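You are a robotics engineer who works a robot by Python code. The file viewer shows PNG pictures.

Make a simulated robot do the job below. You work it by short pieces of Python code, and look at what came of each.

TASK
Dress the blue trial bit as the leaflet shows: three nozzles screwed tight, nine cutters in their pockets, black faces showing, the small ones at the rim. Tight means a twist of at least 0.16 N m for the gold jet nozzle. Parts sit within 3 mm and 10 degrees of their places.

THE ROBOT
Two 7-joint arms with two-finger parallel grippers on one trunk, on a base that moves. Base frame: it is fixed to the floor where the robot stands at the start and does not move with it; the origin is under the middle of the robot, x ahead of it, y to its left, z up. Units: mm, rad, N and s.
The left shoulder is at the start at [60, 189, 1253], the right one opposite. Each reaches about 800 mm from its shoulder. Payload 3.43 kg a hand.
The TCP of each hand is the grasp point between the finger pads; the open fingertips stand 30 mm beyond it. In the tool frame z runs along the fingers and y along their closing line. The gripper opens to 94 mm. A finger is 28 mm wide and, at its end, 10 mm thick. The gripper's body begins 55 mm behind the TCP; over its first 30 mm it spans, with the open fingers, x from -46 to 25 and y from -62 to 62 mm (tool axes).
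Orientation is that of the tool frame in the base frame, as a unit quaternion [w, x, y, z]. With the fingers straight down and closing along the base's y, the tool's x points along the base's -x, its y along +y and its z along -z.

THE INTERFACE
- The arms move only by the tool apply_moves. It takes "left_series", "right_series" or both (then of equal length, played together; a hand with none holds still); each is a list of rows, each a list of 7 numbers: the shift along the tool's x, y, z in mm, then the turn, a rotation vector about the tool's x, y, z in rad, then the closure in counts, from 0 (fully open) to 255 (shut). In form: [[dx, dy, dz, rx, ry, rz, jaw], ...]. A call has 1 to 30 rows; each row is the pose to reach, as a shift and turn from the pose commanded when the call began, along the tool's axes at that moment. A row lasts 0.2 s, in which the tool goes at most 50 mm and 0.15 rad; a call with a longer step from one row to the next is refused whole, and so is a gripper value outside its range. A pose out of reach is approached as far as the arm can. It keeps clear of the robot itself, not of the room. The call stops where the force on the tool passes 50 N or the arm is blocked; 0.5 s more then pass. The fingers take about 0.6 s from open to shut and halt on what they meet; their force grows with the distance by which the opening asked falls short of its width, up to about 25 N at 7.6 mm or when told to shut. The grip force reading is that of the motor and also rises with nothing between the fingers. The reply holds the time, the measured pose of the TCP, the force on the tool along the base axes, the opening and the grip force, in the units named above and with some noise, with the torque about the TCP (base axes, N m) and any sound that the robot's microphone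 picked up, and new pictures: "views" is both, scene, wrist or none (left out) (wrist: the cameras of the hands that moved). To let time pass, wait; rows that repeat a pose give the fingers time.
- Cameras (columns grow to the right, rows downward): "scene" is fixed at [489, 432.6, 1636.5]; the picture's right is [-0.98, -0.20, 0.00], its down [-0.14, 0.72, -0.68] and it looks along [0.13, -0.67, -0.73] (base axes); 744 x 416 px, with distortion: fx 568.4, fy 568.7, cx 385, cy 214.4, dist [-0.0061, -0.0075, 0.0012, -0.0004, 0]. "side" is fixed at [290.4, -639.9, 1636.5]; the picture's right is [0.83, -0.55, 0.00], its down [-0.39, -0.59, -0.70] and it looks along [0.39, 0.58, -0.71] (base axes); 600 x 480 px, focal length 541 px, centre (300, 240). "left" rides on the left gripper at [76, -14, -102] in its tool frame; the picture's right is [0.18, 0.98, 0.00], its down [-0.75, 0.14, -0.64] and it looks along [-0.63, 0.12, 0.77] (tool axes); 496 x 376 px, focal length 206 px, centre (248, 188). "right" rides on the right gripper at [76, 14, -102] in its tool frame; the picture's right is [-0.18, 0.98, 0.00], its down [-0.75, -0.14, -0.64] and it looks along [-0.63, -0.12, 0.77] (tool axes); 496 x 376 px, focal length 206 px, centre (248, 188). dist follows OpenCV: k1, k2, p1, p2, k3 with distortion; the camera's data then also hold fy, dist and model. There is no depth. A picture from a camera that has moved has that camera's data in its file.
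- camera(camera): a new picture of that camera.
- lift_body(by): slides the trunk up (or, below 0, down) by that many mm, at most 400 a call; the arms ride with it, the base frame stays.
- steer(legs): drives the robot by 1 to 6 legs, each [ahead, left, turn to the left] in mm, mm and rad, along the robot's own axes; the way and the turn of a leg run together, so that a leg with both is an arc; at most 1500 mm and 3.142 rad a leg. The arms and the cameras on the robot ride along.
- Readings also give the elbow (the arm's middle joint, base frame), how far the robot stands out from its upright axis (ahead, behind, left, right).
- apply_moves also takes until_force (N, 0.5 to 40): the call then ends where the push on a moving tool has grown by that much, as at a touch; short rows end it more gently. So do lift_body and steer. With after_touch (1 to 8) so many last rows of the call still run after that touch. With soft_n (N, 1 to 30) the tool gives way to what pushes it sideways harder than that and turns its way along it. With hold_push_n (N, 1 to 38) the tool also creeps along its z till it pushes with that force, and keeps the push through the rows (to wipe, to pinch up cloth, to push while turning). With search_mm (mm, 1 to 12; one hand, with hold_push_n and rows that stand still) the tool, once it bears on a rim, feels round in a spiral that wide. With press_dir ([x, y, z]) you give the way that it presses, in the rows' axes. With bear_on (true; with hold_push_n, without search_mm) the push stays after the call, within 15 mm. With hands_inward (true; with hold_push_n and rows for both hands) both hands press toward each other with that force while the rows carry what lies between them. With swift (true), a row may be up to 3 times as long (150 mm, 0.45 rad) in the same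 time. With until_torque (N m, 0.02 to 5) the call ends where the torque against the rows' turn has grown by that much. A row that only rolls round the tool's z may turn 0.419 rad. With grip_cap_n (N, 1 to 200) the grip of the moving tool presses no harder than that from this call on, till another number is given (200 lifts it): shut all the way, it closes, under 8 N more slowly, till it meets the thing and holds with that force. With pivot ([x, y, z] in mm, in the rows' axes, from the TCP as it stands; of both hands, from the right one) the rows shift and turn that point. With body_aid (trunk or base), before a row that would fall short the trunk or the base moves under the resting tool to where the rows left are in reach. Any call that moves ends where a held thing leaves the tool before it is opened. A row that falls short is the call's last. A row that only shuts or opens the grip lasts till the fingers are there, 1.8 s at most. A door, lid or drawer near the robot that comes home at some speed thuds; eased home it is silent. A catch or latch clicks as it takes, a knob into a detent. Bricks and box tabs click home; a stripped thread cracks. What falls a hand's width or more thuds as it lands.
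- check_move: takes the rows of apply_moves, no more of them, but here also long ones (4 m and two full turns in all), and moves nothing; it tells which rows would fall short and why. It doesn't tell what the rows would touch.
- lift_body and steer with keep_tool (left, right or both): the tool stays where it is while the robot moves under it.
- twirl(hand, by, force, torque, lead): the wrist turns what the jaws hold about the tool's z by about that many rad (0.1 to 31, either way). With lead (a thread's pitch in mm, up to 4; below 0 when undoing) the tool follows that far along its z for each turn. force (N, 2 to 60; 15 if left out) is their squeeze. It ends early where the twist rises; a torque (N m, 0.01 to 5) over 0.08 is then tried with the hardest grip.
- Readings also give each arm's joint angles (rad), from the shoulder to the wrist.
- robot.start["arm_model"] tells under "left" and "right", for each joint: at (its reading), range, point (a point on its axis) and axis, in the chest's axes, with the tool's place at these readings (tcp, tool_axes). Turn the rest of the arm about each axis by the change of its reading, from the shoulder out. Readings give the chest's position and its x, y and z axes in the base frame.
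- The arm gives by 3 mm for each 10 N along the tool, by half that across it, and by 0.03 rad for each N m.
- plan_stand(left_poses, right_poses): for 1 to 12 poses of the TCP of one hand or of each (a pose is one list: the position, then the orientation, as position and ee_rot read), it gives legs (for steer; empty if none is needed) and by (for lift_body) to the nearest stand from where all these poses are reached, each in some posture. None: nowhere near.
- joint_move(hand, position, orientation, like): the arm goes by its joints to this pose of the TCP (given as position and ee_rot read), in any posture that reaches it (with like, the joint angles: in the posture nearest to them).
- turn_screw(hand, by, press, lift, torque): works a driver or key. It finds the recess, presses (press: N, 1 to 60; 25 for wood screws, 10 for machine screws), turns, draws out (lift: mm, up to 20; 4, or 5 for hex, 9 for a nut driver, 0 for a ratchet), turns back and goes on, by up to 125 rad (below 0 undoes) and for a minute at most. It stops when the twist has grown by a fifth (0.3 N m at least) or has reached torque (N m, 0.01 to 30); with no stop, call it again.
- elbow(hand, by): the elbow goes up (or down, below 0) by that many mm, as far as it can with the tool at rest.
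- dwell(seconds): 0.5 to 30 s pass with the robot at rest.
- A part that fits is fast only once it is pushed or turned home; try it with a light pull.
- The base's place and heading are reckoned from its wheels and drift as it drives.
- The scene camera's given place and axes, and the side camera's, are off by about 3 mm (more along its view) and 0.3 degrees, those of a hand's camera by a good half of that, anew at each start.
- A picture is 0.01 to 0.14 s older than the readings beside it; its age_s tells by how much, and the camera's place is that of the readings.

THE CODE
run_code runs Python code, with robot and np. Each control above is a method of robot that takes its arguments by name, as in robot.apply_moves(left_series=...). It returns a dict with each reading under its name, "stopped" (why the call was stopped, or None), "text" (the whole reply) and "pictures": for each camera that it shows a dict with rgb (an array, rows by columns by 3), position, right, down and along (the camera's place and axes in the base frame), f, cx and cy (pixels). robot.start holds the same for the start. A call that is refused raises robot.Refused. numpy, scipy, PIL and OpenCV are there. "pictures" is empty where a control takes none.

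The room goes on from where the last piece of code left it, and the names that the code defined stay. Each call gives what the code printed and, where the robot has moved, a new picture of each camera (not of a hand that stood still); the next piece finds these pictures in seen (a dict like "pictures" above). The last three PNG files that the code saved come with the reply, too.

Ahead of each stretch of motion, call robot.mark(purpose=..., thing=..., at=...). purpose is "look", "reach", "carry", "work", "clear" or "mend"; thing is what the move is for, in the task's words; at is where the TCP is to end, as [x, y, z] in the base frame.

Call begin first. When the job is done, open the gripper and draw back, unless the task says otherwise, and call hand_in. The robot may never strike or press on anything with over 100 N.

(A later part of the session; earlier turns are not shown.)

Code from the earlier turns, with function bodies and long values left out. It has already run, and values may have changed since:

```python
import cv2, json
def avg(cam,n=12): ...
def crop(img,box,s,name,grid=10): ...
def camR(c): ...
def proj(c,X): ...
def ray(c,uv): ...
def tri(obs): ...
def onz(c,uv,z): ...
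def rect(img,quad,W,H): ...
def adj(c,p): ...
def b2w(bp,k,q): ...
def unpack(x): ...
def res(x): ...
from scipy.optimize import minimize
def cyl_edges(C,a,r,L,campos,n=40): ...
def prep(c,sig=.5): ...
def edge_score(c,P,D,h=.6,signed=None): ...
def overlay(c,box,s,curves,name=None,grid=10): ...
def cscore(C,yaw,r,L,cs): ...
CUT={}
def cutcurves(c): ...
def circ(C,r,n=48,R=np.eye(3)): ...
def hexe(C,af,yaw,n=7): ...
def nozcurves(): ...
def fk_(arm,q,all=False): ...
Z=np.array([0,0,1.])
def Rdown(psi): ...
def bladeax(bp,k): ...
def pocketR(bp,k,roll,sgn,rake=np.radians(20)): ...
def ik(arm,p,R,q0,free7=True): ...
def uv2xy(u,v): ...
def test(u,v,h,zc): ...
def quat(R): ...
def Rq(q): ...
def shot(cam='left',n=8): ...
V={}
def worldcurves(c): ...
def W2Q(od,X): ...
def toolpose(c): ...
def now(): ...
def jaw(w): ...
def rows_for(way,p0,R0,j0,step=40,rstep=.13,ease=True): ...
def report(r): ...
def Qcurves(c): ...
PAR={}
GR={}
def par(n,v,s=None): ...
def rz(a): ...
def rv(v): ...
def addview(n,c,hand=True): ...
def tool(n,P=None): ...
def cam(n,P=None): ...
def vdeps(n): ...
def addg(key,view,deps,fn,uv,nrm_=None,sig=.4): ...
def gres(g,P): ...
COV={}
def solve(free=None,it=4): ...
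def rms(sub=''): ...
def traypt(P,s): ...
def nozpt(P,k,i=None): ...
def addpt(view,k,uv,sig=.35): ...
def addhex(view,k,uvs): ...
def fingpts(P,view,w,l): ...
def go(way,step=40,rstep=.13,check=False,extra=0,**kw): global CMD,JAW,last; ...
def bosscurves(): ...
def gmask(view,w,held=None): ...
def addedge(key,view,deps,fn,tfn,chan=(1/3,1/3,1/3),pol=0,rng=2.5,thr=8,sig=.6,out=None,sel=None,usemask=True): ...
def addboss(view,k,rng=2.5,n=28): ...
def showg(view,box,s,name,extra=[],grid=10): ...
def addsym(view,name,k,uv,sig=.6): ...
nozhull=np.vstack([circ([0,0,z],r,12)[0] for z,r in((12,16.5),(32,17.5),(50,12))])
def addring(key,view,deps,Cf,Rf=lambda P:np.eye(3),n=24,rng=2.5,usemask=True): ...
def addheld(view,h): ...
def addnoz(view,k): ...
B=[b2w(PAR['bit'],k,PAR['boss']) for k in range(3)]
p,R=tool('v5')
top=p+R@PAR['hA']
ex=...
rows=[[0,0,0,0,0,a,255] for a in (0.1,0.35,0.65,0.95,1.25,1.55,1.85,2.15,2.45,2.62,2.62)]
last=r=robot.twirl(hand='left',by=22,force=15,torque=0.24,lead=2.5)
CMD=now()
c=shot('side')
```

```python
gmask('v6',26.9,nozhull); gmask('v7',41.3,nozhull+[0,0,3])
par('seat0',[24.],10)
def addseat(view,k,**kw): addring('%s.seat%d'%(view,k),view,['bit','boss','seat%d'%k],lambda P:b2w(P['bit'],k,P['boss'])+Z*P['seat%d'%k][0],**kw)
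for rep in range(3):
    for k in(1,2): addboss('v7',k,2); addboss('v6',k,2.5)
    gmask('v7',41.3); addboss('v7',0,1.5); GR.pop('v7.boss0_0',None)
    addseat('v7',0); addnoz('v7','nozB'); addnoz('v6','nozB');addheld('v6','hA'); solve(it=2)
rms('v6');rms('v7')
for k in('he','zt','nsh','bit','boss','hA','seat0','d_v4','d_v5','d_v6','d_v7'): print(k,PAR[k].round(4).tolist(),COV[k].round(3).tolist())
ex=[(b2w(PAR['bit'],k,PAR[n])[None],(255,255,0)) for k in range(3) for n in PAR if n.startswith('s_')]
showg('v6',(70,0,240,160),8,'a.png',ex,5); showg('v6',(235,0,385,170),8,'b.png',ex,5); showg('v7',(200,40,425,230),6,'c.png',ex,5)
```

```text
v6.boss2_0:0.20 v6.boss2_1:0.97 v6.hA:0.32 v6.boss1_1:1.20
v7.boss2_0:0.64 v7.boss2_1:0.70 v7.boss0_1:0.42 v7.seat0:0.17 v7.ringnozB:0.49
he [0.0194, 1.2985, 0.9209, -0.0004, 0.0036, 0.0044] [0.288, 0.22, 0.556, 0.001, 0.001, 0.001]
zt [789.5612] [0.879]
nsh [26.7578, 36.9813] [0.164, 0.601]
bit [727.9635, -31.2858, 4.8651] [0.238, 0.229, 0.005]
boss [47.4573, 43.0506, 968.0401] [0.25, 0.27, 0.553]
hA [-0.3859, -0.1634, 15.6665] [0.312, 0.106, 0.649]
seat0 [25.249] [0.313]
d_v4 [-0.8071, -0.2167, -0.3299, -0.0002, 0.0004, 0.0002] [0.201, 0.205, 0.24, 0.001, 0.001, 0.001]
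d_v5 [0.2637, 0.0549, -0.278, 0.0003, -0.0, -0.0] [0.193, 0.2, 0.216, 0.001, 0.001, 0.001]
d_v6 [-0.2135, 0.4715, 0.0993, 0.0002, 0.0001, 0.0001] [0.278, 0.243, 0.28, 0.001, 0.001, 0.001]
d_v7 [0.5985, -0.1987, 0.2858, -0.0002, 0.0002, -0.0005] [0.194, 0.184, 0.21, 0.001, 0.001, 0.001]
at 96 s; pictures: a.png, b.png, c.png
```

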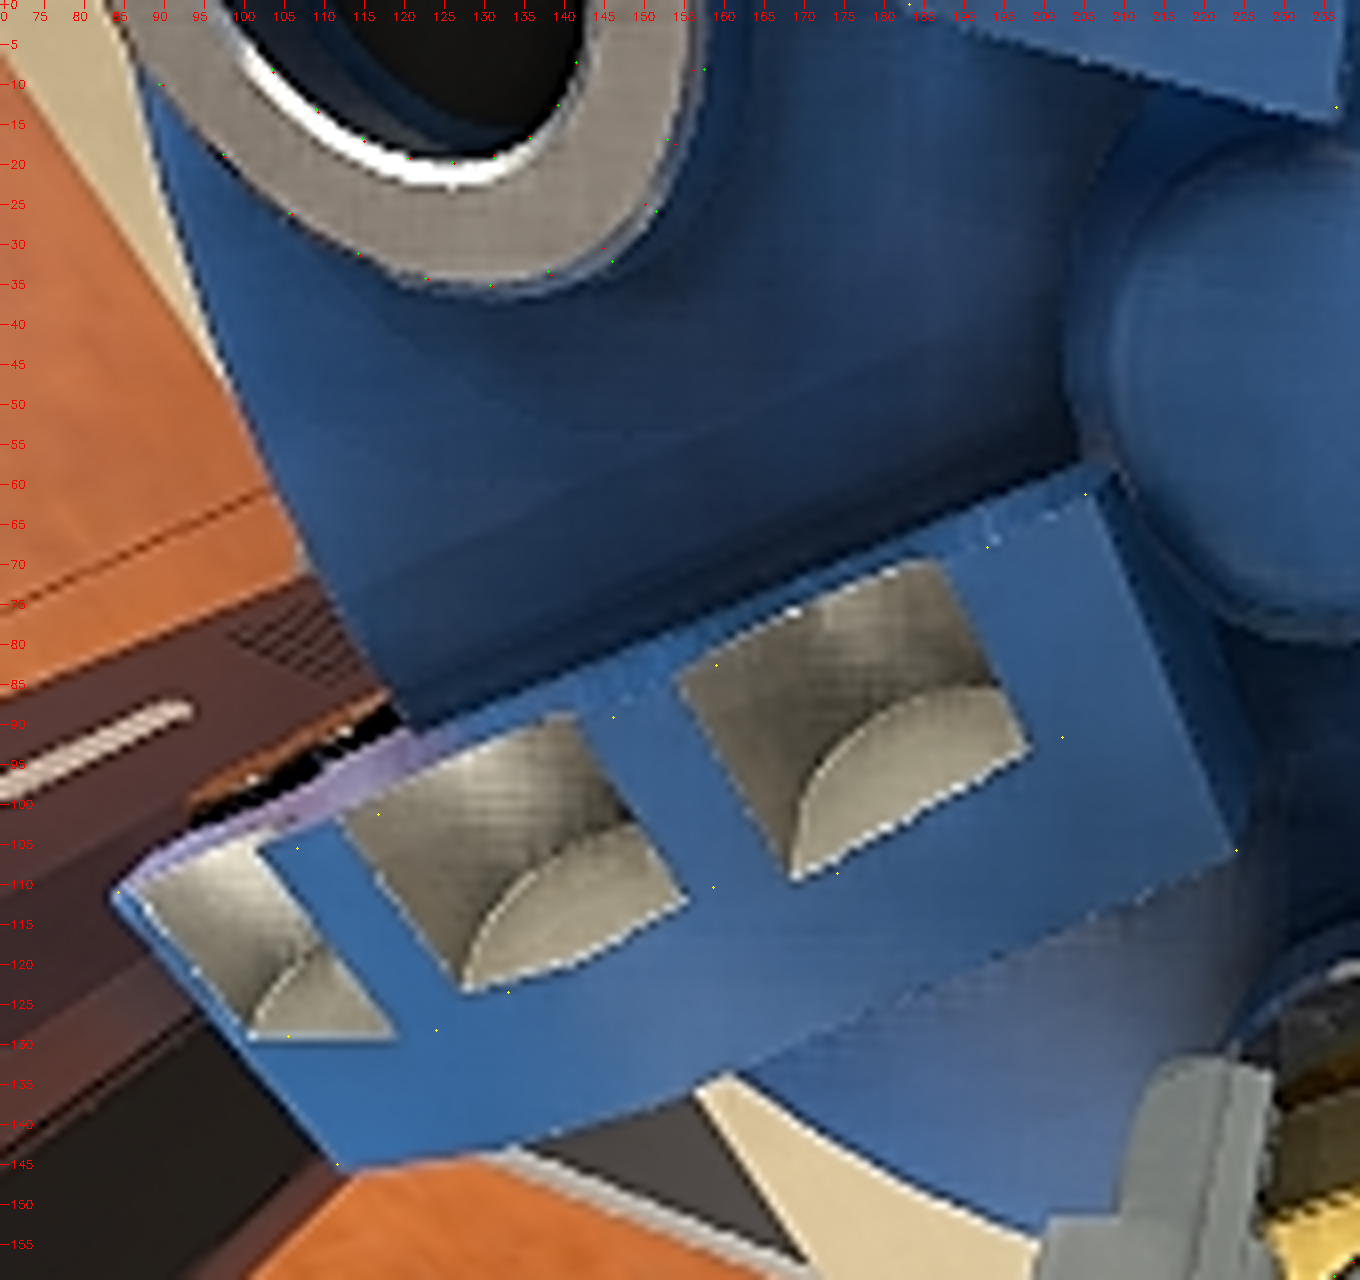

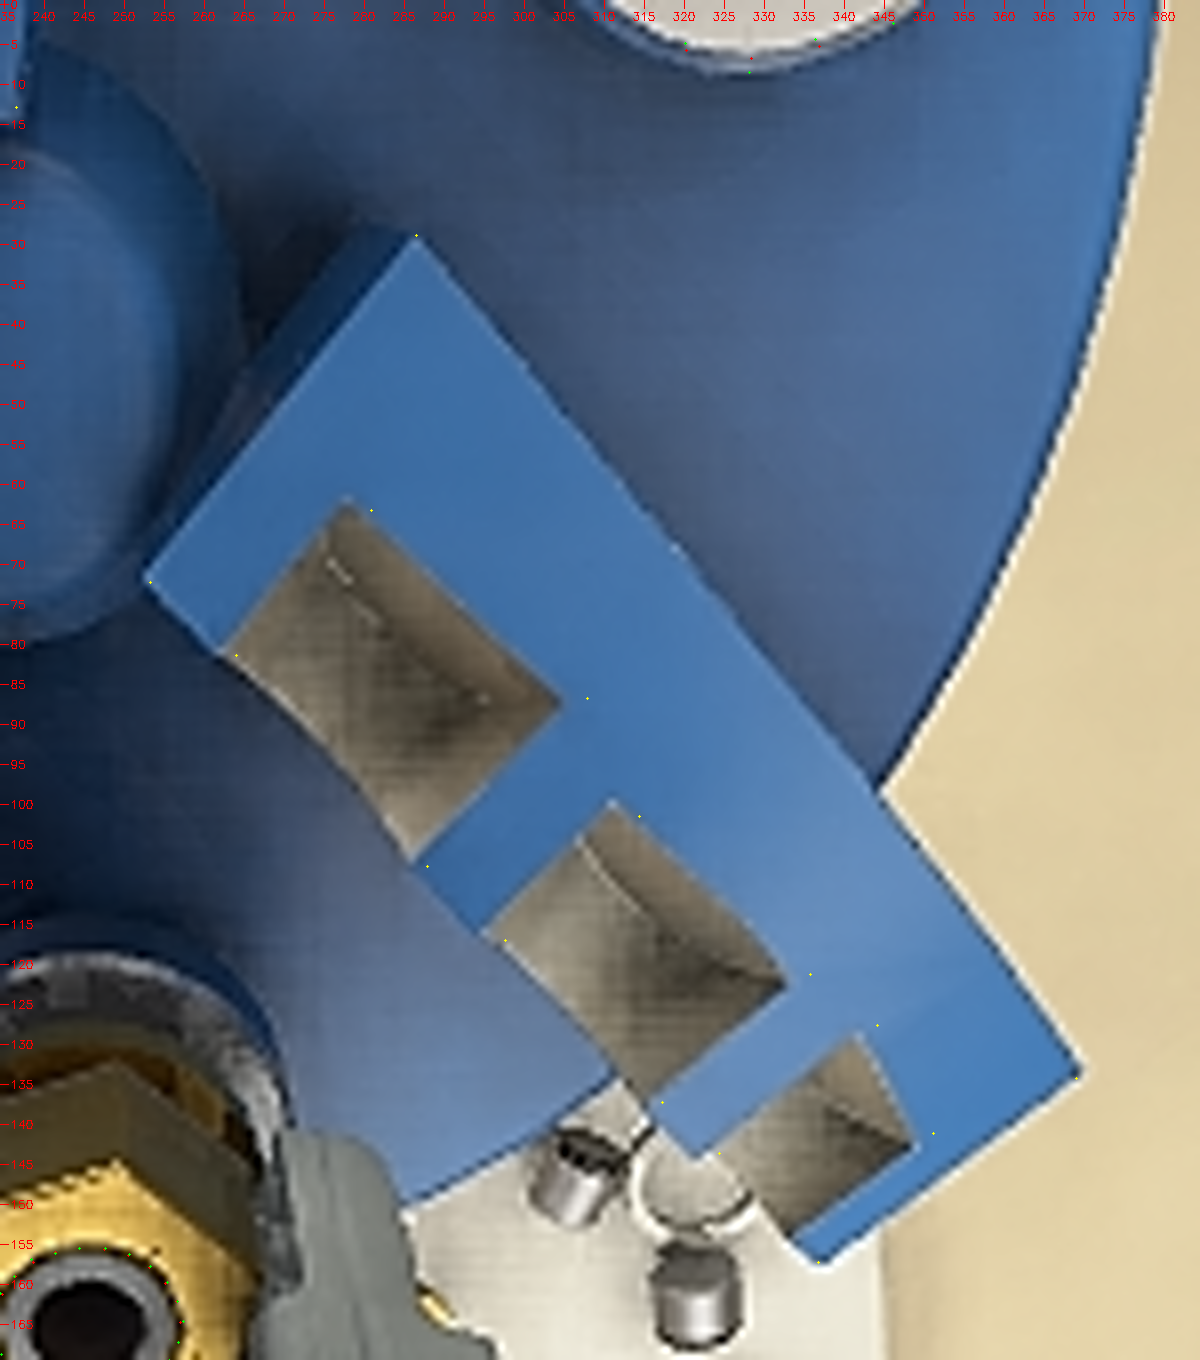

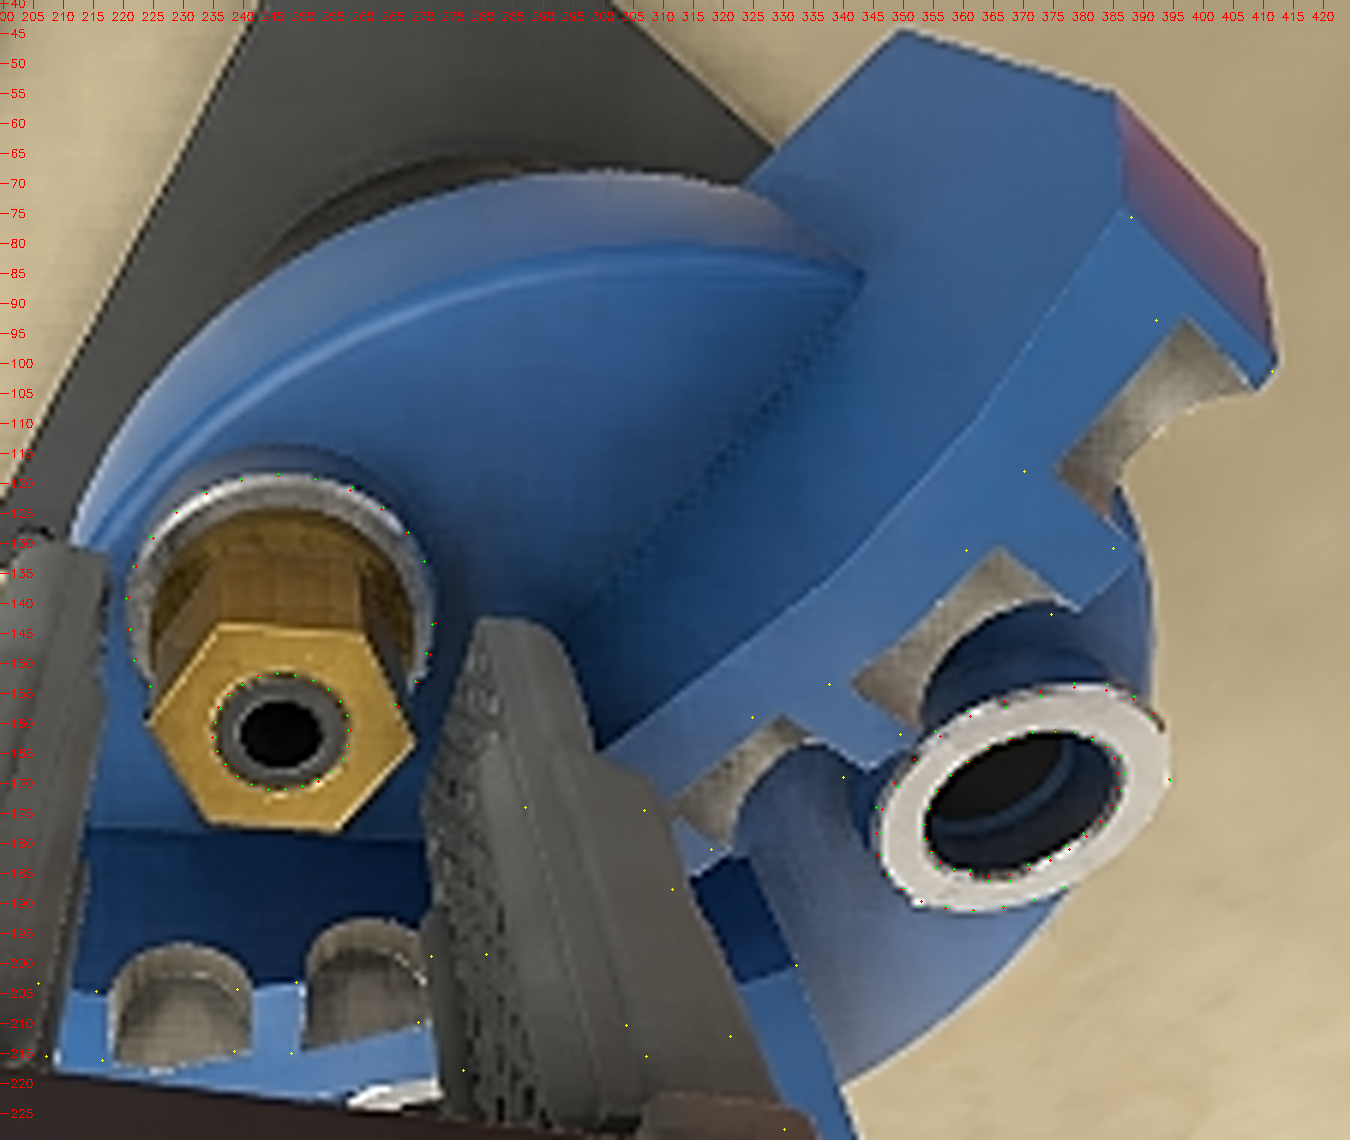

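```python
JAW=jaw(41.3)
nB=nozpt(PAR,'nozB'); RB=Rdown(PAR['nozB'][2]); p,R=CMD; print(nB)
robot.mark(purpose='reach',thing='gold jet nozzle',at=list(map(float,nB+[0,0,15.5])))
way=[(p+[0,0,32],Rdown(np.radians(91.4)),jaw(44)),(p+[-10,-35,45],Rdown(np.radians(84)),jaw(44)),(np.r_[nB[:2]+[0,8],1020],Rdown(np.radians(62)),jaw(44)),(nB+[0,0,75],RB,jaw(44)),(nB+[0,0,15.5],RB,jaw(42))]
go(way,step=36,extra=2)
addview('v8',shot()); gmask('v8',42)
ex=[(circ(nozpt(PAR,k),7.9)[0],(255,0,0)) for k in('nozB','nozC')]
overlay(cam('v8'),(0,0,400,240),3,ex,'a.png',20);
```

```text
[ 657.54 -227.89  826.54]
stop: None | p [ 658.43 -226.89  842.34] psi 51.2 z [-0.001, 0.002, -1.0] w 42.5 gf 0.0 F [0.4, -0.1, -1.1] T [0.0, -0.01, -0.03] q [0.457, 1.152, 0.99, 1.004, 0.661, -0.002, -0.614] chest z 1367.6
    left joints allow a turn about the tool's z of: [5.76, -5.76]
    err [0.89 1.01 0.3 ] [ 0.12  0.07 -0.13]
at 100 s; pictures: scene, left, side, a.png
```

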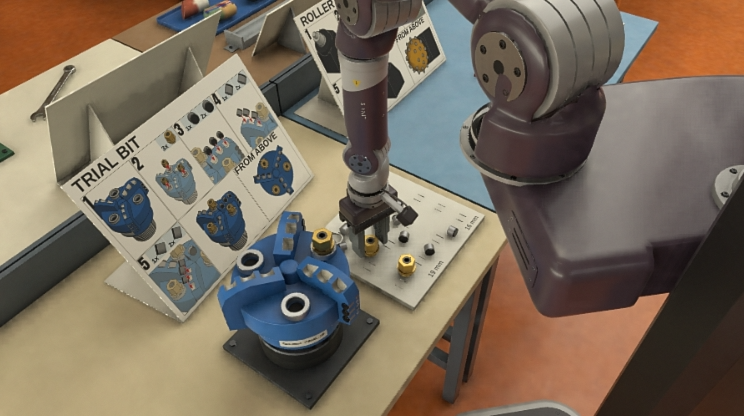

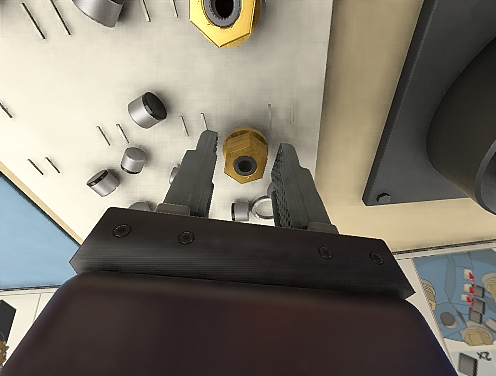

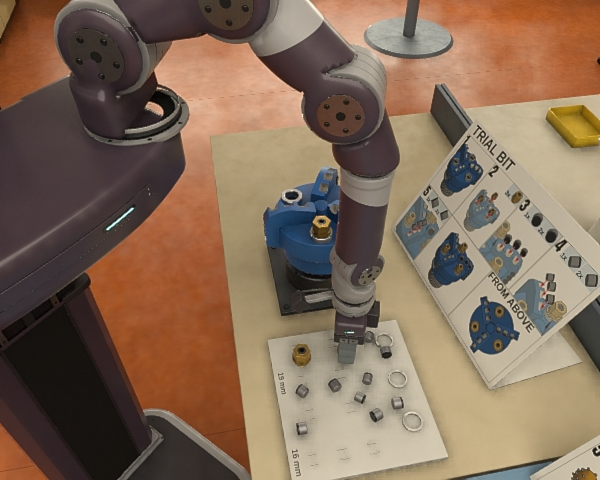

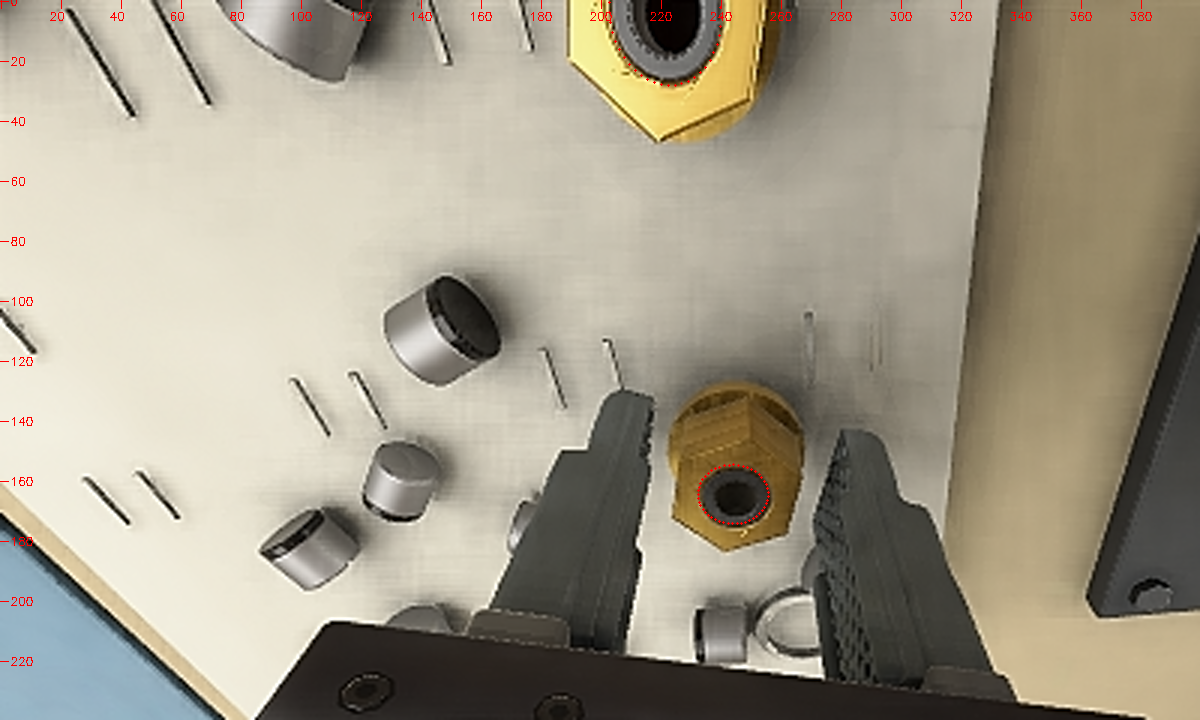

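```python
for k in('nozB','nozC'): addnoz('v8',k)
solve(it=2)
go([(CMD[0],CMD[1],255)])
assert 25<last['left_width']<29
B=[b2w(PAR['bit'],k,PAR['boss']) for k in range(3)]; p=CMD[0]; R1=Rdown(np.radians(90))
robot.mark(purpose='carry',thing='gold jet nozzle',at=list(map(float,B[1]+[0,0,46])))
way=[(p+[0,0,50],RB,255),(p+[12,5,175],Rdown(np.radians(62)),255),(np.array([715,-170,1072.]),Rdown(np.radians(74)),255),(B[1]+[-8,-14,100],R1,255),(B[1]+[0,0,62],R1,255)]
go(way,extra=2)
addview('v9',shot()); gmask('v9',26.9,nozhull); par('hB',[0,0,15.6],[3,.15,1])
for rep in range(2):
    for k in(1,2): addboss('v9',k,2)
    addseat('v9',0); addheld('v9','hB'); solve(it=2)
rms('v9'); print(PAR['hB'],PAR['d_v9'],b2w(PAR['bit'],1,PAR['boss']))
showg('v9',(90,0,420,235),4,'a.png')
```

```text
stop: None | p [ 658.02 -226.87  841.01] psi 51.1 z [0.005, 0.001, -1.0] w 26.5 gf 25.3 F [0.3, -0.2, 0.0] T [0.02, 0.0, 0.02] q [0.456, 1.141, 1.014, 0.986, 0.661, -0.009, -0.611] chest z 1367.6
    left joints allow a turn about the tool's z of: [5.76, -5.76]
    err [ 0.48  1.03 -1.04] [ 0.07 -0.29 -0.21]
stop: stopped in row 7 (left hand): the held thing left the tool; the commanded pose is now the measured one | p [ 674.03 -211.78 1021.17] psi 63.9 z [0.011, -0.002, -1.0] w 0.0 gf 17.4 F [0.3, 0.1, 1.0] T [0.04, 0.01, 0.02] q [0.527, 0.744, 0.527, 1.909, 0.075, -0.051, 0.126] chest z 1367.6
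    left joints allow a turn about the tool's z of: [5.934, -5.585]
    stopped in row 7 (left hand): the held thing left the tool; the commanded pose is now the measured one
v9.boss1_0:0.62 v9.boss1_1:0.54 v9.seat0:0.41
[ 0.   0.  15.6] [-0.06 -0.15 -0.07 -0.    0.   -0.  ] [791.77 -35.01 968.21]
at 104 s; pictures: scene, left, side, a.png
```

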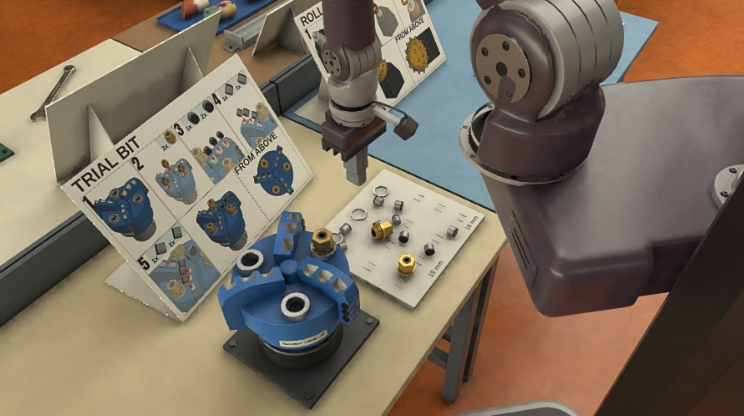

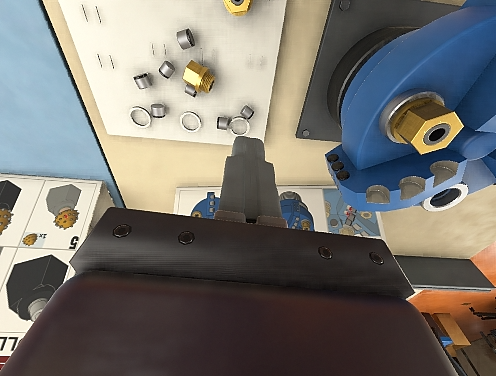

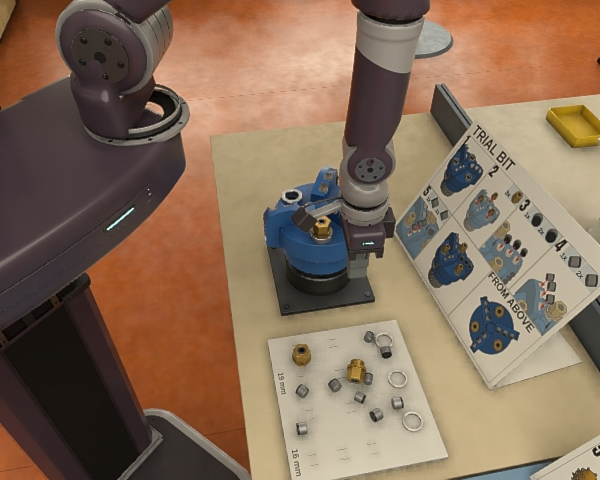

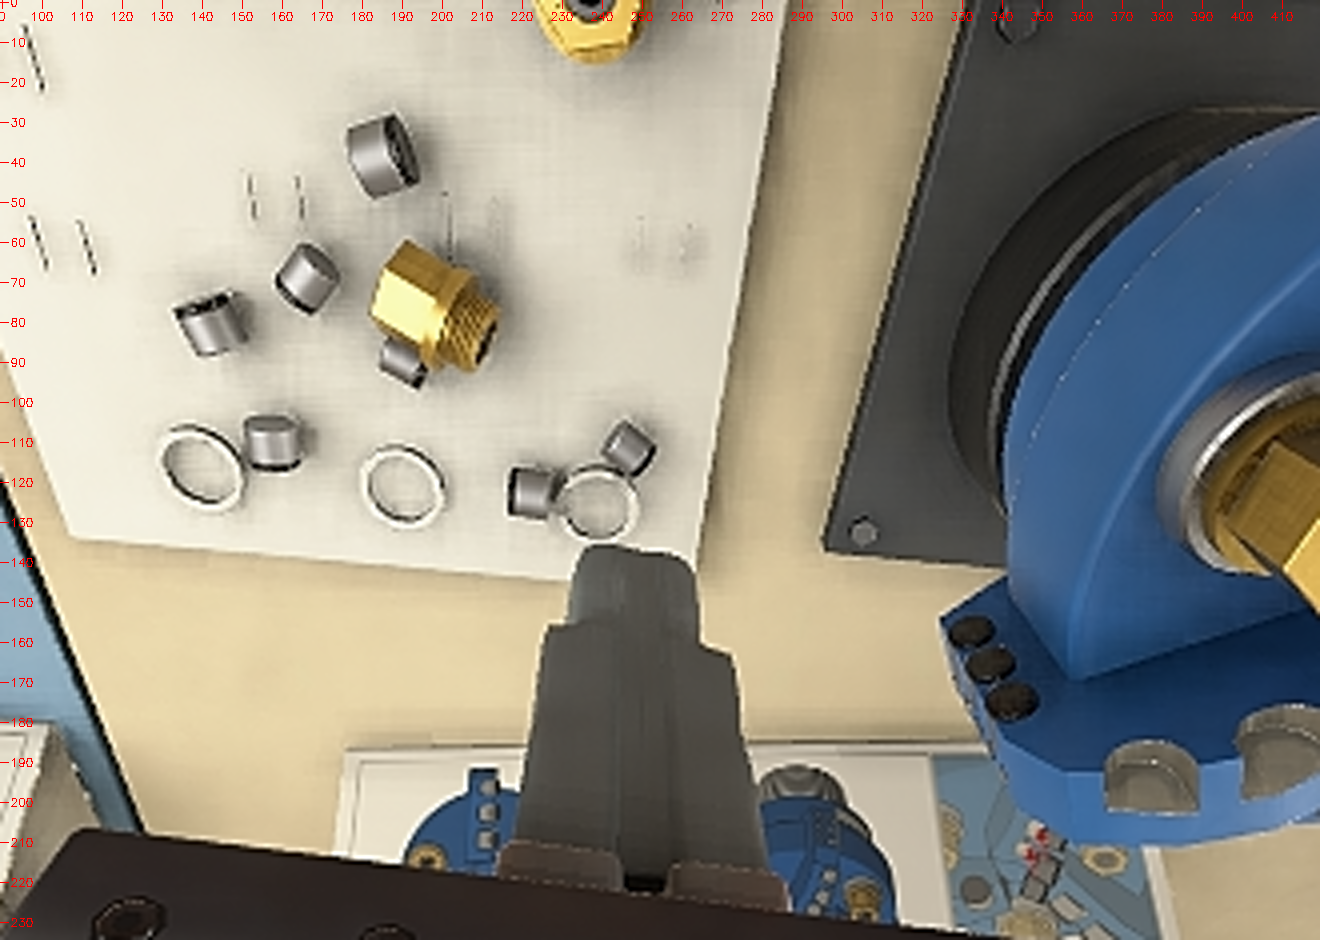

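```python
print(last['text'])
for k in [k for k in GR if k.startswith('v9.')]: GR.pop(k)
gmask('v9',0)
V['sc9']=dict(shot('scene'),fix='sc'); V['sd9']=dict(shot('side'),fix='sd')
crop(V['v9']['f32'],(150,45,230,110),14,'a.png',5); crop(V['sc9']['f32'],(355,205,415,255),16,'b.png',5); crop(V['sd9']['f32'],(325,350,385,405),16,'c.png',5);
```

```text
time_s: 103.6
left_position: [675.0, -213.7, 1020.4]
left_ee_rot: [0.005, 0.225, 0.974, 0.0]
left_wrist_force: [0.3, 0.1, 1.0]
left_wrist_torque: [0.04, 0.01, 0.02]
left_width: 0.0
left_gripper_force: 17.4
left_joint angles: [0.527, 0.744, 0.527, 1.909, 0.075, -0.051, 0.126]
left_elbow: [651.8, -196.1, 1498.5]
right_position: [96.1, -436.2, 1342.4]
right_ee_rot: [-0.001, 0.557, 0.831, 0.0]
right_wrist_force: [0.0, 1.0, 0.3]
right_wrist_torque: [0.01, 0.02, -0.01]
right_width: 94.0
right_gripper_force: 0.0
right_joint angles: [0.372, -0.152, 0.213, 2.147, 0.0, 0.935, -0.372]
right_elbow: [91.7, -196.6, 1679.9]
left joints allow a turn about the tool's z of: [5.934, -5.585]
trunk travel left (down, up): [-940.0, 50.0]
robot x, y, heading: [240.4, -46.0, -1.179]
stands out: [384.0, 251.0, 398.0, 344.0]
chest position: [243.4, -50.7, 1367.6]
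chest axes: [[0.3787, -0.9255, -0.0019], [0.9255, 0.3787, -0.0001], [0.0008, -0.0017, 1.0]]
stopped in row 7 (left hand): the held thing left the tool; the commanded pose is now the measured one
at 104 s; pictures: a.png, b.png, c.png
```

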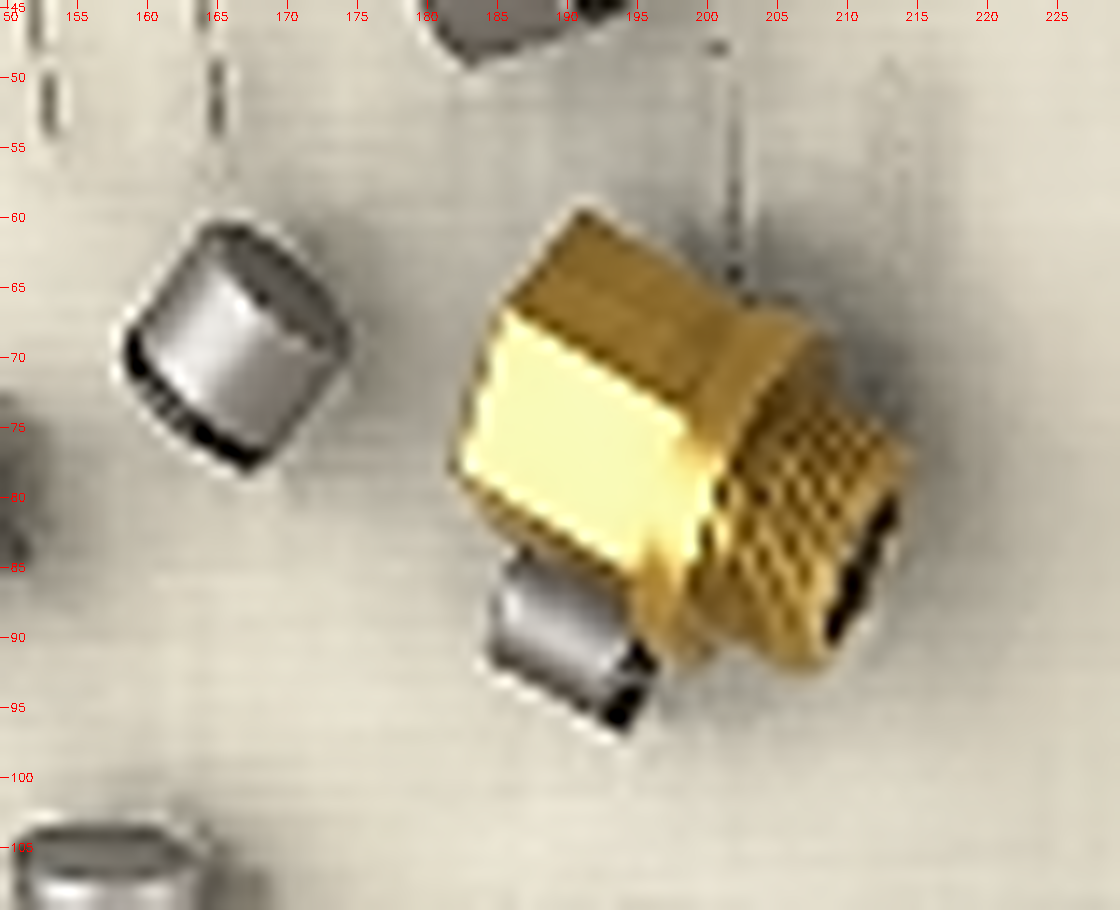

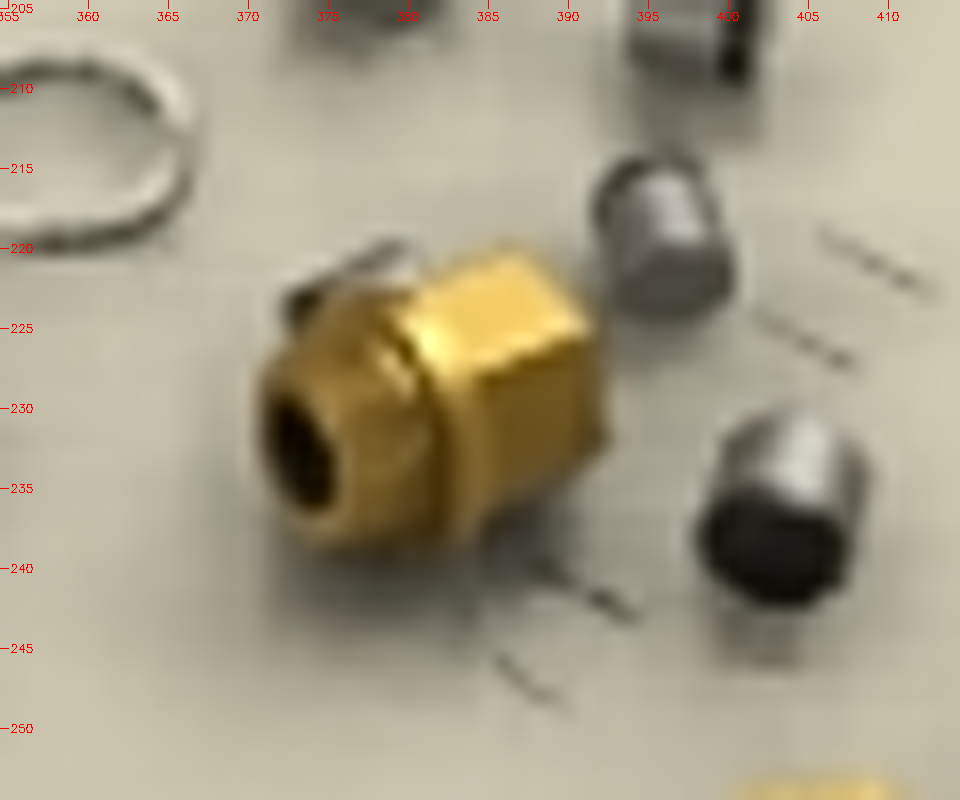

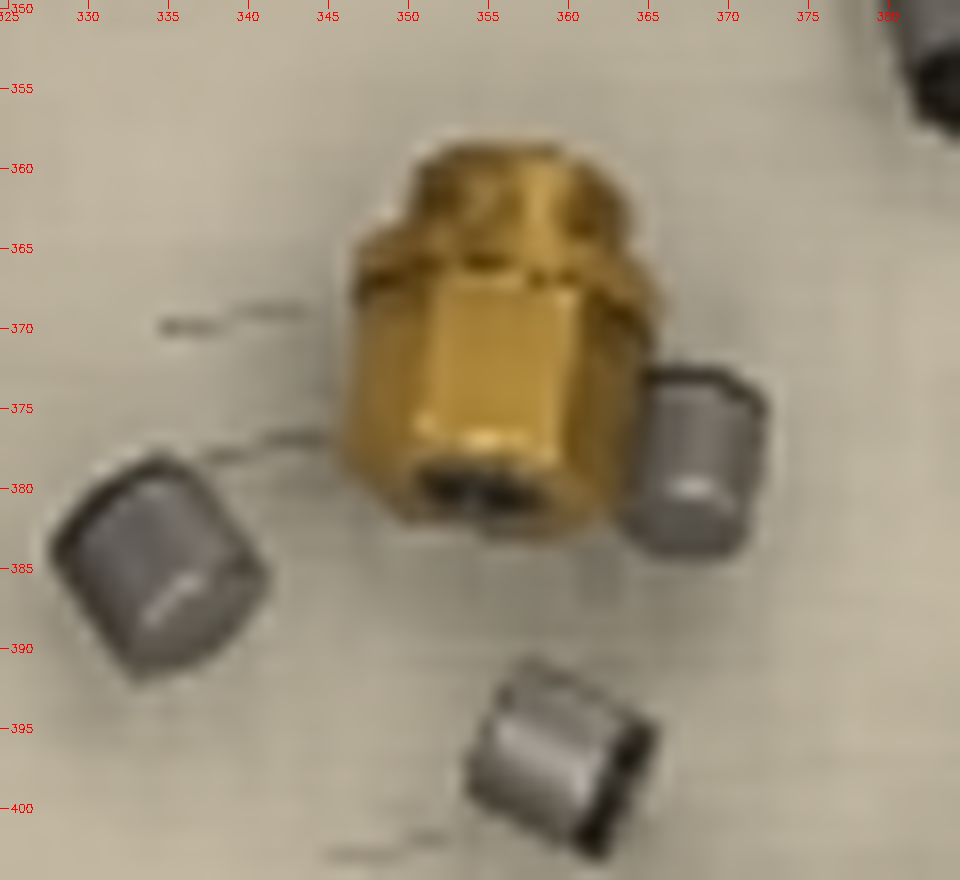

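```python
def nozR(q):
    "columns: across corners, top flat normal, axis top->stub"
    n=np.array([np.cos(q[3])*np.cos(q[4]),np.sin(q[3])*np.cos(q[4]),np.sin(q[4])]); s=np.cross(Z,n); s/=np.linalg.norm(s); u=np.cross(n,s)
    return np.c_[s,u,n]@rz(q[5])
def lie(P,l): return P['lie'][:3]+np.atleast_2d(l)@nozR(P['lie']).T
hc=lambda i,d=0:[15.5*np.cos(i*np.pi/3),15.5*np.sin(i*np.pi/3),d]
par('lie',[628,-292,803,np.radians(50),.17,0])
addg('v9.lie','v9',['lie'],lambda P:lie(P,[hc(0),hc(1),hc(2),hc(1,20)]),[(191.2,59.3),(185.6,66.8),(181.5,78),(198.8,74.5)],sig=.6)
addg('sc9.lie','sc9',['lie'],lambda P:lie(P,[hc(2),hc(1),hc(0),[0,0,37]]),[(386.5,220),(391.7,225.3),(392.7,232.3),(373.2,233)],sig=.5)
addg('sd9.lie','sd9',['lie'],lambda P:lie(P,[hc(1),hc(2),hc(0),[0,0,0]]),[(350.8,376.3),(359.3,377.3),(346,378.3),(354.7,380.2)],sig=.5)
solve(['lie'],8); rms('lie'); print(PAR['lie'][:3],np.degrees(PAR['lie'][3:]))
# cutters into the joint fit
RAD={k:(8. if k in('c4','c5','c9') else 9.5) for k in CUT}
par('cL',[15.5,15.5],1)
for k,c_ in CUT.items(): par(k,list(W2Q(PAR['od'],c_['C'])[:2])+[c_['yaw']+PAR['od'][2]],[3,3,.15])
def cutC(P,k): return np.array([P[k][0],P[k][1],P['zt'][0]+RAD[k]])
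def cutA(P,k): return np.array([np.cos(P[k][2]),np.sin(P[k][2]),0])
def cutL(P,k): return P['cL'][int(RAD[k]<9)]
def addcyl(key,view,deps,Cf,Af,r,Lf,rng=2,hide=None,thr=10,sig=.8,usemask=True,ref=Z):
    def fr(P):
        a=Af(P); e1=np.cross(a,ref); e1/=np.linalg.norm(e1); return np.c_[a,e1,np.cross(a,e1)]
    c=cam(view); X,D,K=cyl_edges(Cf(PAR),Af(PAR),r,Lf(PAR),c['position'],32); F=fr(PAR); l=(X-Cf(PAR))@F; l[:,0]/=Lf(PAR)
    m=K>0; l=l[m]; D=D[m]; X=X[m]
    fn=lambda P,s=1: Cf(P)+(l*[Lf(P),1,1]*s)@fr(P).T
    sel=None
    if hide is not None: sel=~hide(proj(c,X))
    addedge(key,view,deps,fn,lambda P:D,pol=1,rng=rng,thr=thr,sig=sig,out=lambda P:fn(P,1.03),sel=sel,usemask=usemask)
def hider(view,hulls):
    c=cam(view); hs=[cv2.convexHull(proj(c,h).astype(np.float32)) for h in hulls]
    return lambda U: np.array([any(cv2.pointPolygonTest(h,(float(u[0]),float(u[1])),True)>-1.5 for h in hs) for u in U],bool)
def nozH(k): C=nozpt(PAR,k); return np.vstack([circ(C-[0,0,d],r,12)[0] for d,r in((0,15.5),(22,17),(37,11))])
def lieH(): return lie(PAR,np.vstack([circ([0,0,d],r,12)[0] for d,r in((0,15.5),(22,17),(37,11))]))
def addcut(view,k,hulls=[],rng=2): addcyl('%s.%s'%(view,k),view,[k,'zt','cL'],lambda P:cutC(P,k),lambda P:cutA(P,k),RAD[k],lambda P:cutL(P,k),rng,hider(view,hulls) if hulls else None)
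for rep in range(3):
    rg=3 if rep==0 else 1.5
    for k in CUT:
        for vw in('v9','sd9','sc9'):
            if not(vw=='sc9' and k=='c9'): addcut(vw,k,[lieH(),nozH('nozC')],rg if vw=='v9' else 1.5)
        if k!='c5':
            for vw in('v2','v3','v8'): addcut(vw,k,[nozH('nozB'),nozH('nozC')]+([nozH('nozA')] if vw!='v8' else []),rg+.5)
    addseat('v9',0); addnoz('v9','nozC')
    solve(it=2)
for k in ['he','zt','cL','d_v9','lie']+list(CUT): print(k,PAR[k].round(2).tolist(),COV[k].round(2).tolist(),round(np.degrees(PAR[k][2])) if k in CUT else '')
showg('v9',(120,20,270,140),8,'a.png',[(lie(PAR,[hc(i,d) for i in range(6) for d in np.linspace(0,20,8)]),(0,0,255))]); showg('v2',(220,30,420,225),6,'b.png')
```

```text
v9.lie:0.37 sc9.lie:0.33 sd9.lie:0.27
[ 635.88 -284.71  804.44] [47.83 11.01 -0.74]
he [0.08, 1.19, 0.9, -0.0, 0.0, 0.0] [0.24, 0.17, 0.53, 0.0, 0.0, 0.0] 
zt [790.82] [0.62] 
cL [14.64, 15.23] [0.1, 0.24] 
d_v9 [-0.18, -0.3, 0.02, -0.0, 0.0, -0.0] [0.17, 0.19, 0.22, 0.0, 0.0, 0.0] 
lie [635.42, -285.34, 804.86, 0.84, 0.19, -0.03] [0.54, 0.59, 0.88, 0.03, 0.04, 0.04] 
c1 [511.65, -311.4, 2.72] [0.28, 0.3, 0.02] 156
c2 [547.02, -254.81, 1.88] [0.28, 0.26, 0.02] 108
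c3 [599.68, -274.63, 1.72] [0.3, 0.24, 0.02] 99
c4 [625.23, -314.28, -1.01] [0.32, 0.29, 0.03] -58
c5 [656.21, -294.26, 0.7] [0.5, 0.51, 0.06] 40
c6 [629.57, -353.6, 3.07] [0.32, 0.3, 0.02] 176
c7 [671.16, -358.88, -0.38] [0.38, 0.39, 0.04] -22
c8 [718.13, -266.46, -1.96] [0.34, 0.26, 0.02] -112
c9 [711.02, -226.27, 0.79] [0.39, 0.28, 0.03] 45
at 104 s; pictures: a.png, b.png
```

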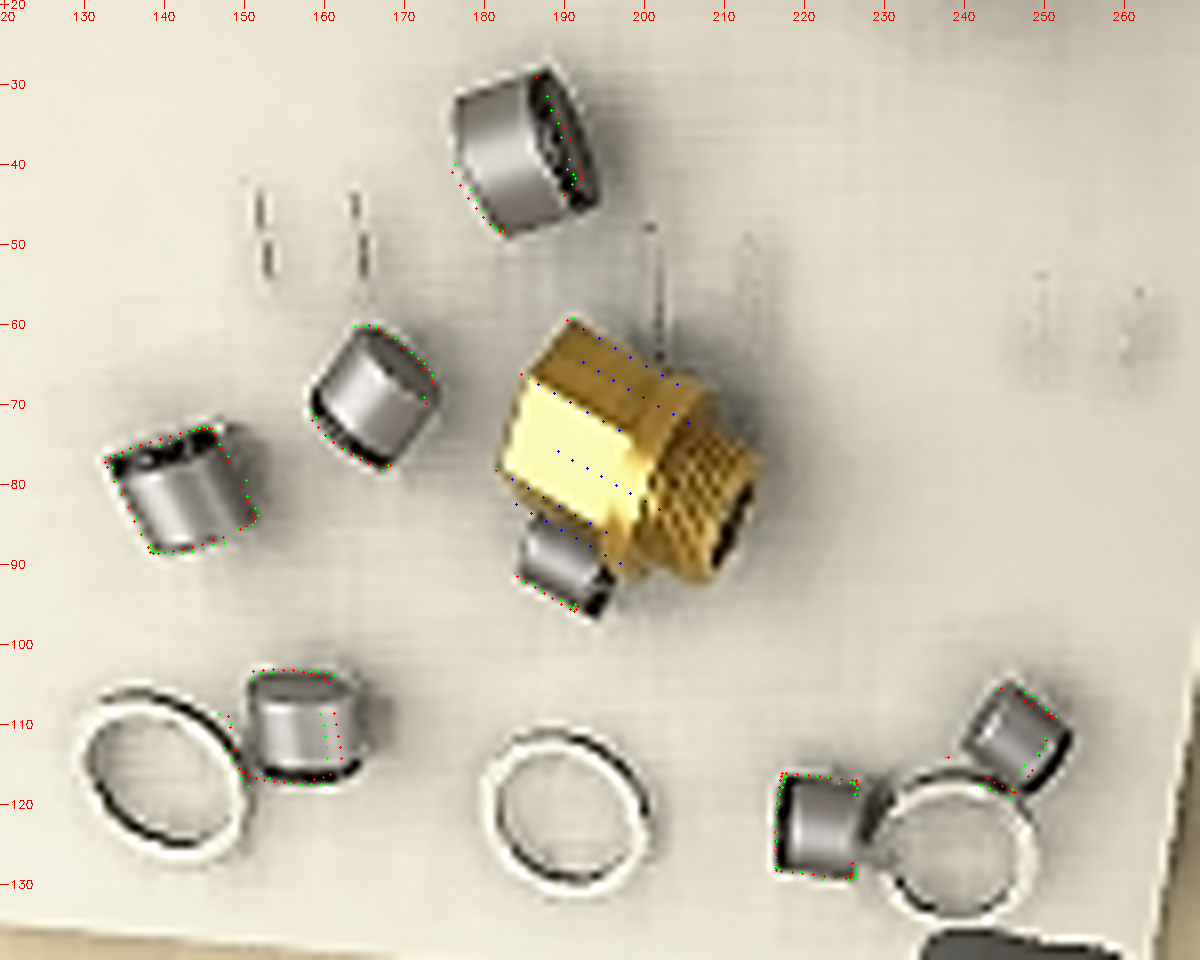

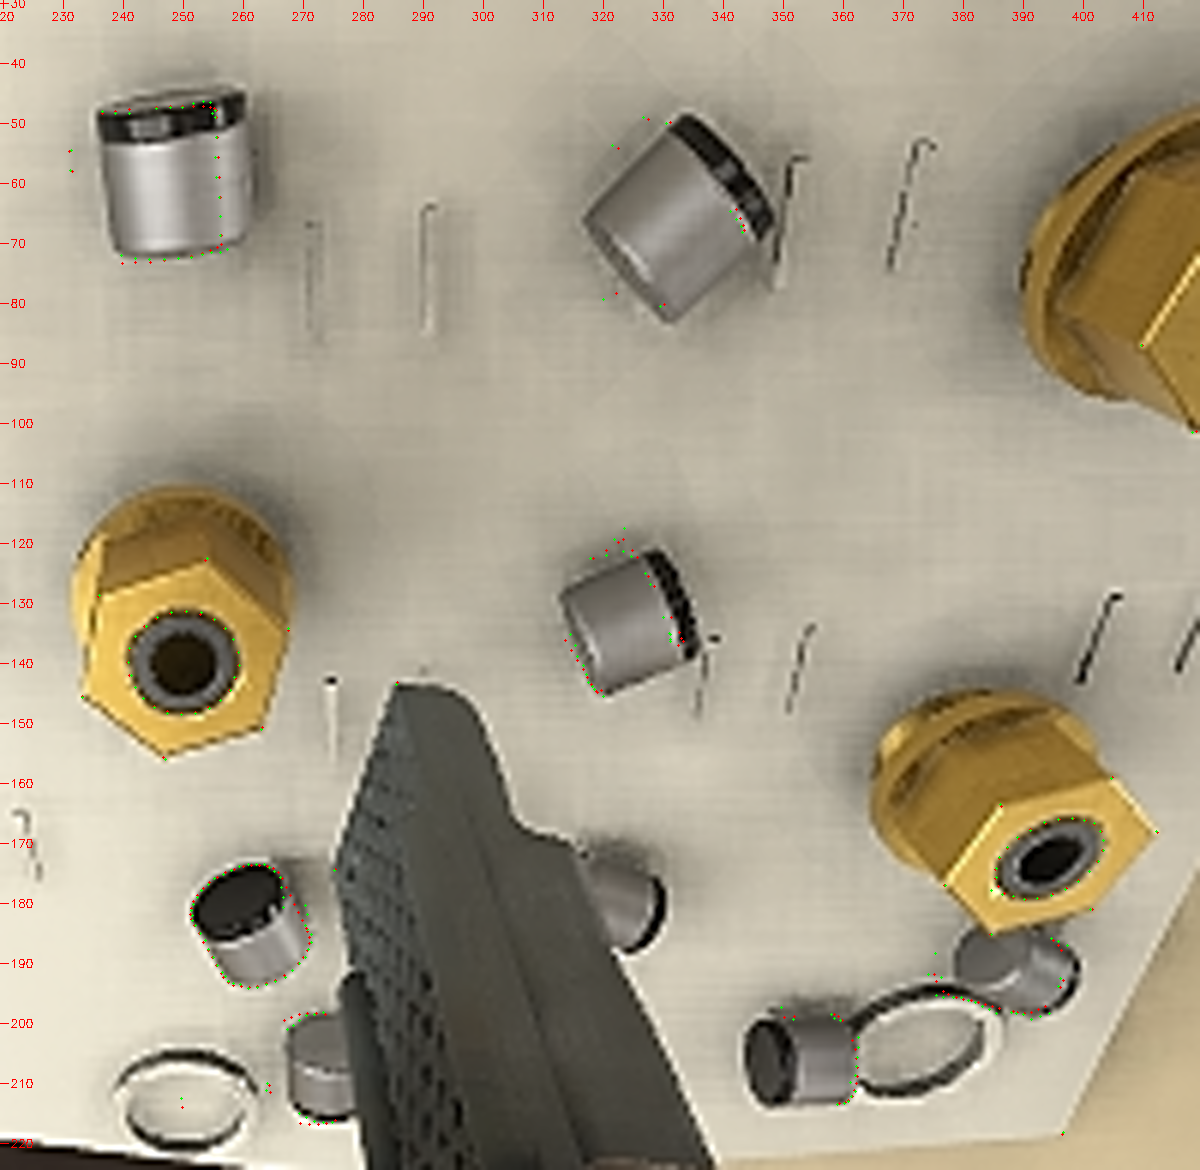

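```python
for k in [k for k in GR if k.split('.')[1] in CUT]: GR.pop(k)
PAR['cL'][:]=15.5; solve(it=2)
def search_cut(k,views,span=5,yspan=.2):
    cs=[]
    for vw,hulls in views:
        c=cam(vw); cs.append((vw,c,hider(vw,hulls) if hulls else None))
    C0=cutC(PAR,k); y0=PAR[k][2]; r=RAD[k]; L=cutL(PAR,k); best=(-1e9,)
    keep=[]
    for vw,c,h in cs:
        X,D,K=cyl_edges(C0,cutA(PAR,k),r,L,c['position'],32); u=proj(c,X); H,W=c['g'].shape
        ok=(K>0)&(u[:,0]>3)&(u[:,0]<W-4)&(u[:,1]>3)&(u[:,1]<H-4)
        if h is not None: ok&=~h(u)
        if 'mask' in V[vw]: qi=np.clip(np.round(u).astype(int),0,[W-1,H-1]); ok&=V[vw]['mask'][qi[:,1],qi[:,0]]==0
        if ok.sum()>8: keep.append((c,X[ok]-C0,D[ok]))
    def sc_(q):
        s=0; C=C0+[q[0],q[1],0]; R=rz(q[2])
        for c,X,D in keep:
            g,ln=edge_score(c,C+X@R.T,D@R.T,.7,signed=proj(c,C)[0]); s+=(np.sign(g)*np.sqrt(abs(g))).sum()
        return s
    cand=[(sc_((dx,dy,da)),dx,dy,da) for dx in np.arange(-span,span+.1,1) for dy in np.arange(-span,span+.1,1) for da in np.linspace(-yspan,yspan,5)]
    q=np.array(max(cand)[1:]); q=minimize(lambda q:-sc_(q*[1,1,.1]),q*[1,1,10],method='Nelder-Mead',options=dict(initial_simplex=q*[1,1,10]+np.vstack([np.zeros(3),np.eye(3)*.5]),xatol=.03,fatol=.05)).x*[1,1,.1]
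    par(k,PAR[k]+q,[3,3,.15]); return q
def cviews(k):
    l=[(vw,[lieH(),nozH('nozC')]) for vw in('v9','sd9','sc9') if not(vw=='sc9' and k=='c9')]
    if k!='c5': l+=[(vw,[nozH('nozB'),nozH('nozC')]+([nozH('nozA')] if vw!='v8' else [])) for vw in('v2','v3','v8')]
    return l
for k in CUT: search_cut(k,cviews(k))
for rep in range(2):
    for k in CUT:
        for vw,h in cviews(k): addcut(vw,k,h,1.5)
    solve(it=2)
for k in ['he','zt','cL','d_v9','lie']+list(CUT): print(k,PAR[k].round(2).tolist(),COV[k].round(2).tolist(),round(np.degrees(PAR[k][2])) if k in CUT else '')
showg('v9',(120,20,270,140),8,'a.png',[(lie(PAR,[hc(i,d) for i in range(6) for d in np.linspace(0,20,8)]),(0,0,255))]); showg('v2',(220,30,420,225),6,'b.png')
```

```text
he [0.03, 0.98, 0.97, -0.0, 0.0, 0.0] [0.23, 0.16, 0.53, 0.0, 0.0, 0.0] 
zt [791.03] [0.6] 
cL [15.31, 14.85] [0.07, 0.18] 
d_v9 [-0.31, -0.38, 0.23, -0.0, 0.0, -0.0] [0.17, 0.18, 0.22, 0.0, 0.0, 0.0] 
lie [635.78, -284.7, 804.83, 0.84, 0.2, -0.02] [0.53, 0.58, 0.88, 0.03, 0.04, 0.04] 
c1 [512.72, -307.67, 2.76] [0.27, 0.28, 0.01] 158
c2 [548.91, -252.01, 1.9] [0.24, 0.23, 0.01] 109
c3 [602.1, -272.54, 1.54] [0.25, 0.22, 0.01] 88
c4 [626.1, -313.4, -1.12] [0.29, 0.27, 0.02] -64
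c5 [658.58, -291.84, 0.82] [0.37, 0.34, 0.04] 47
c6 [629.77, -353.26, 3.09] [0.31, 0.29, 0.02] 177
c7 [672.49, -355.17, -0.39] [0.35, 0.32, 0.03] -23
c8 [718.48, -266.28, -1.96] [0.33, 0.25, 0.02] -112
c9 [712.9, -222.93, 0.56] [0.33, 0.24, 0.03] 32
at 104 s; pictures: a.png, b.png
```

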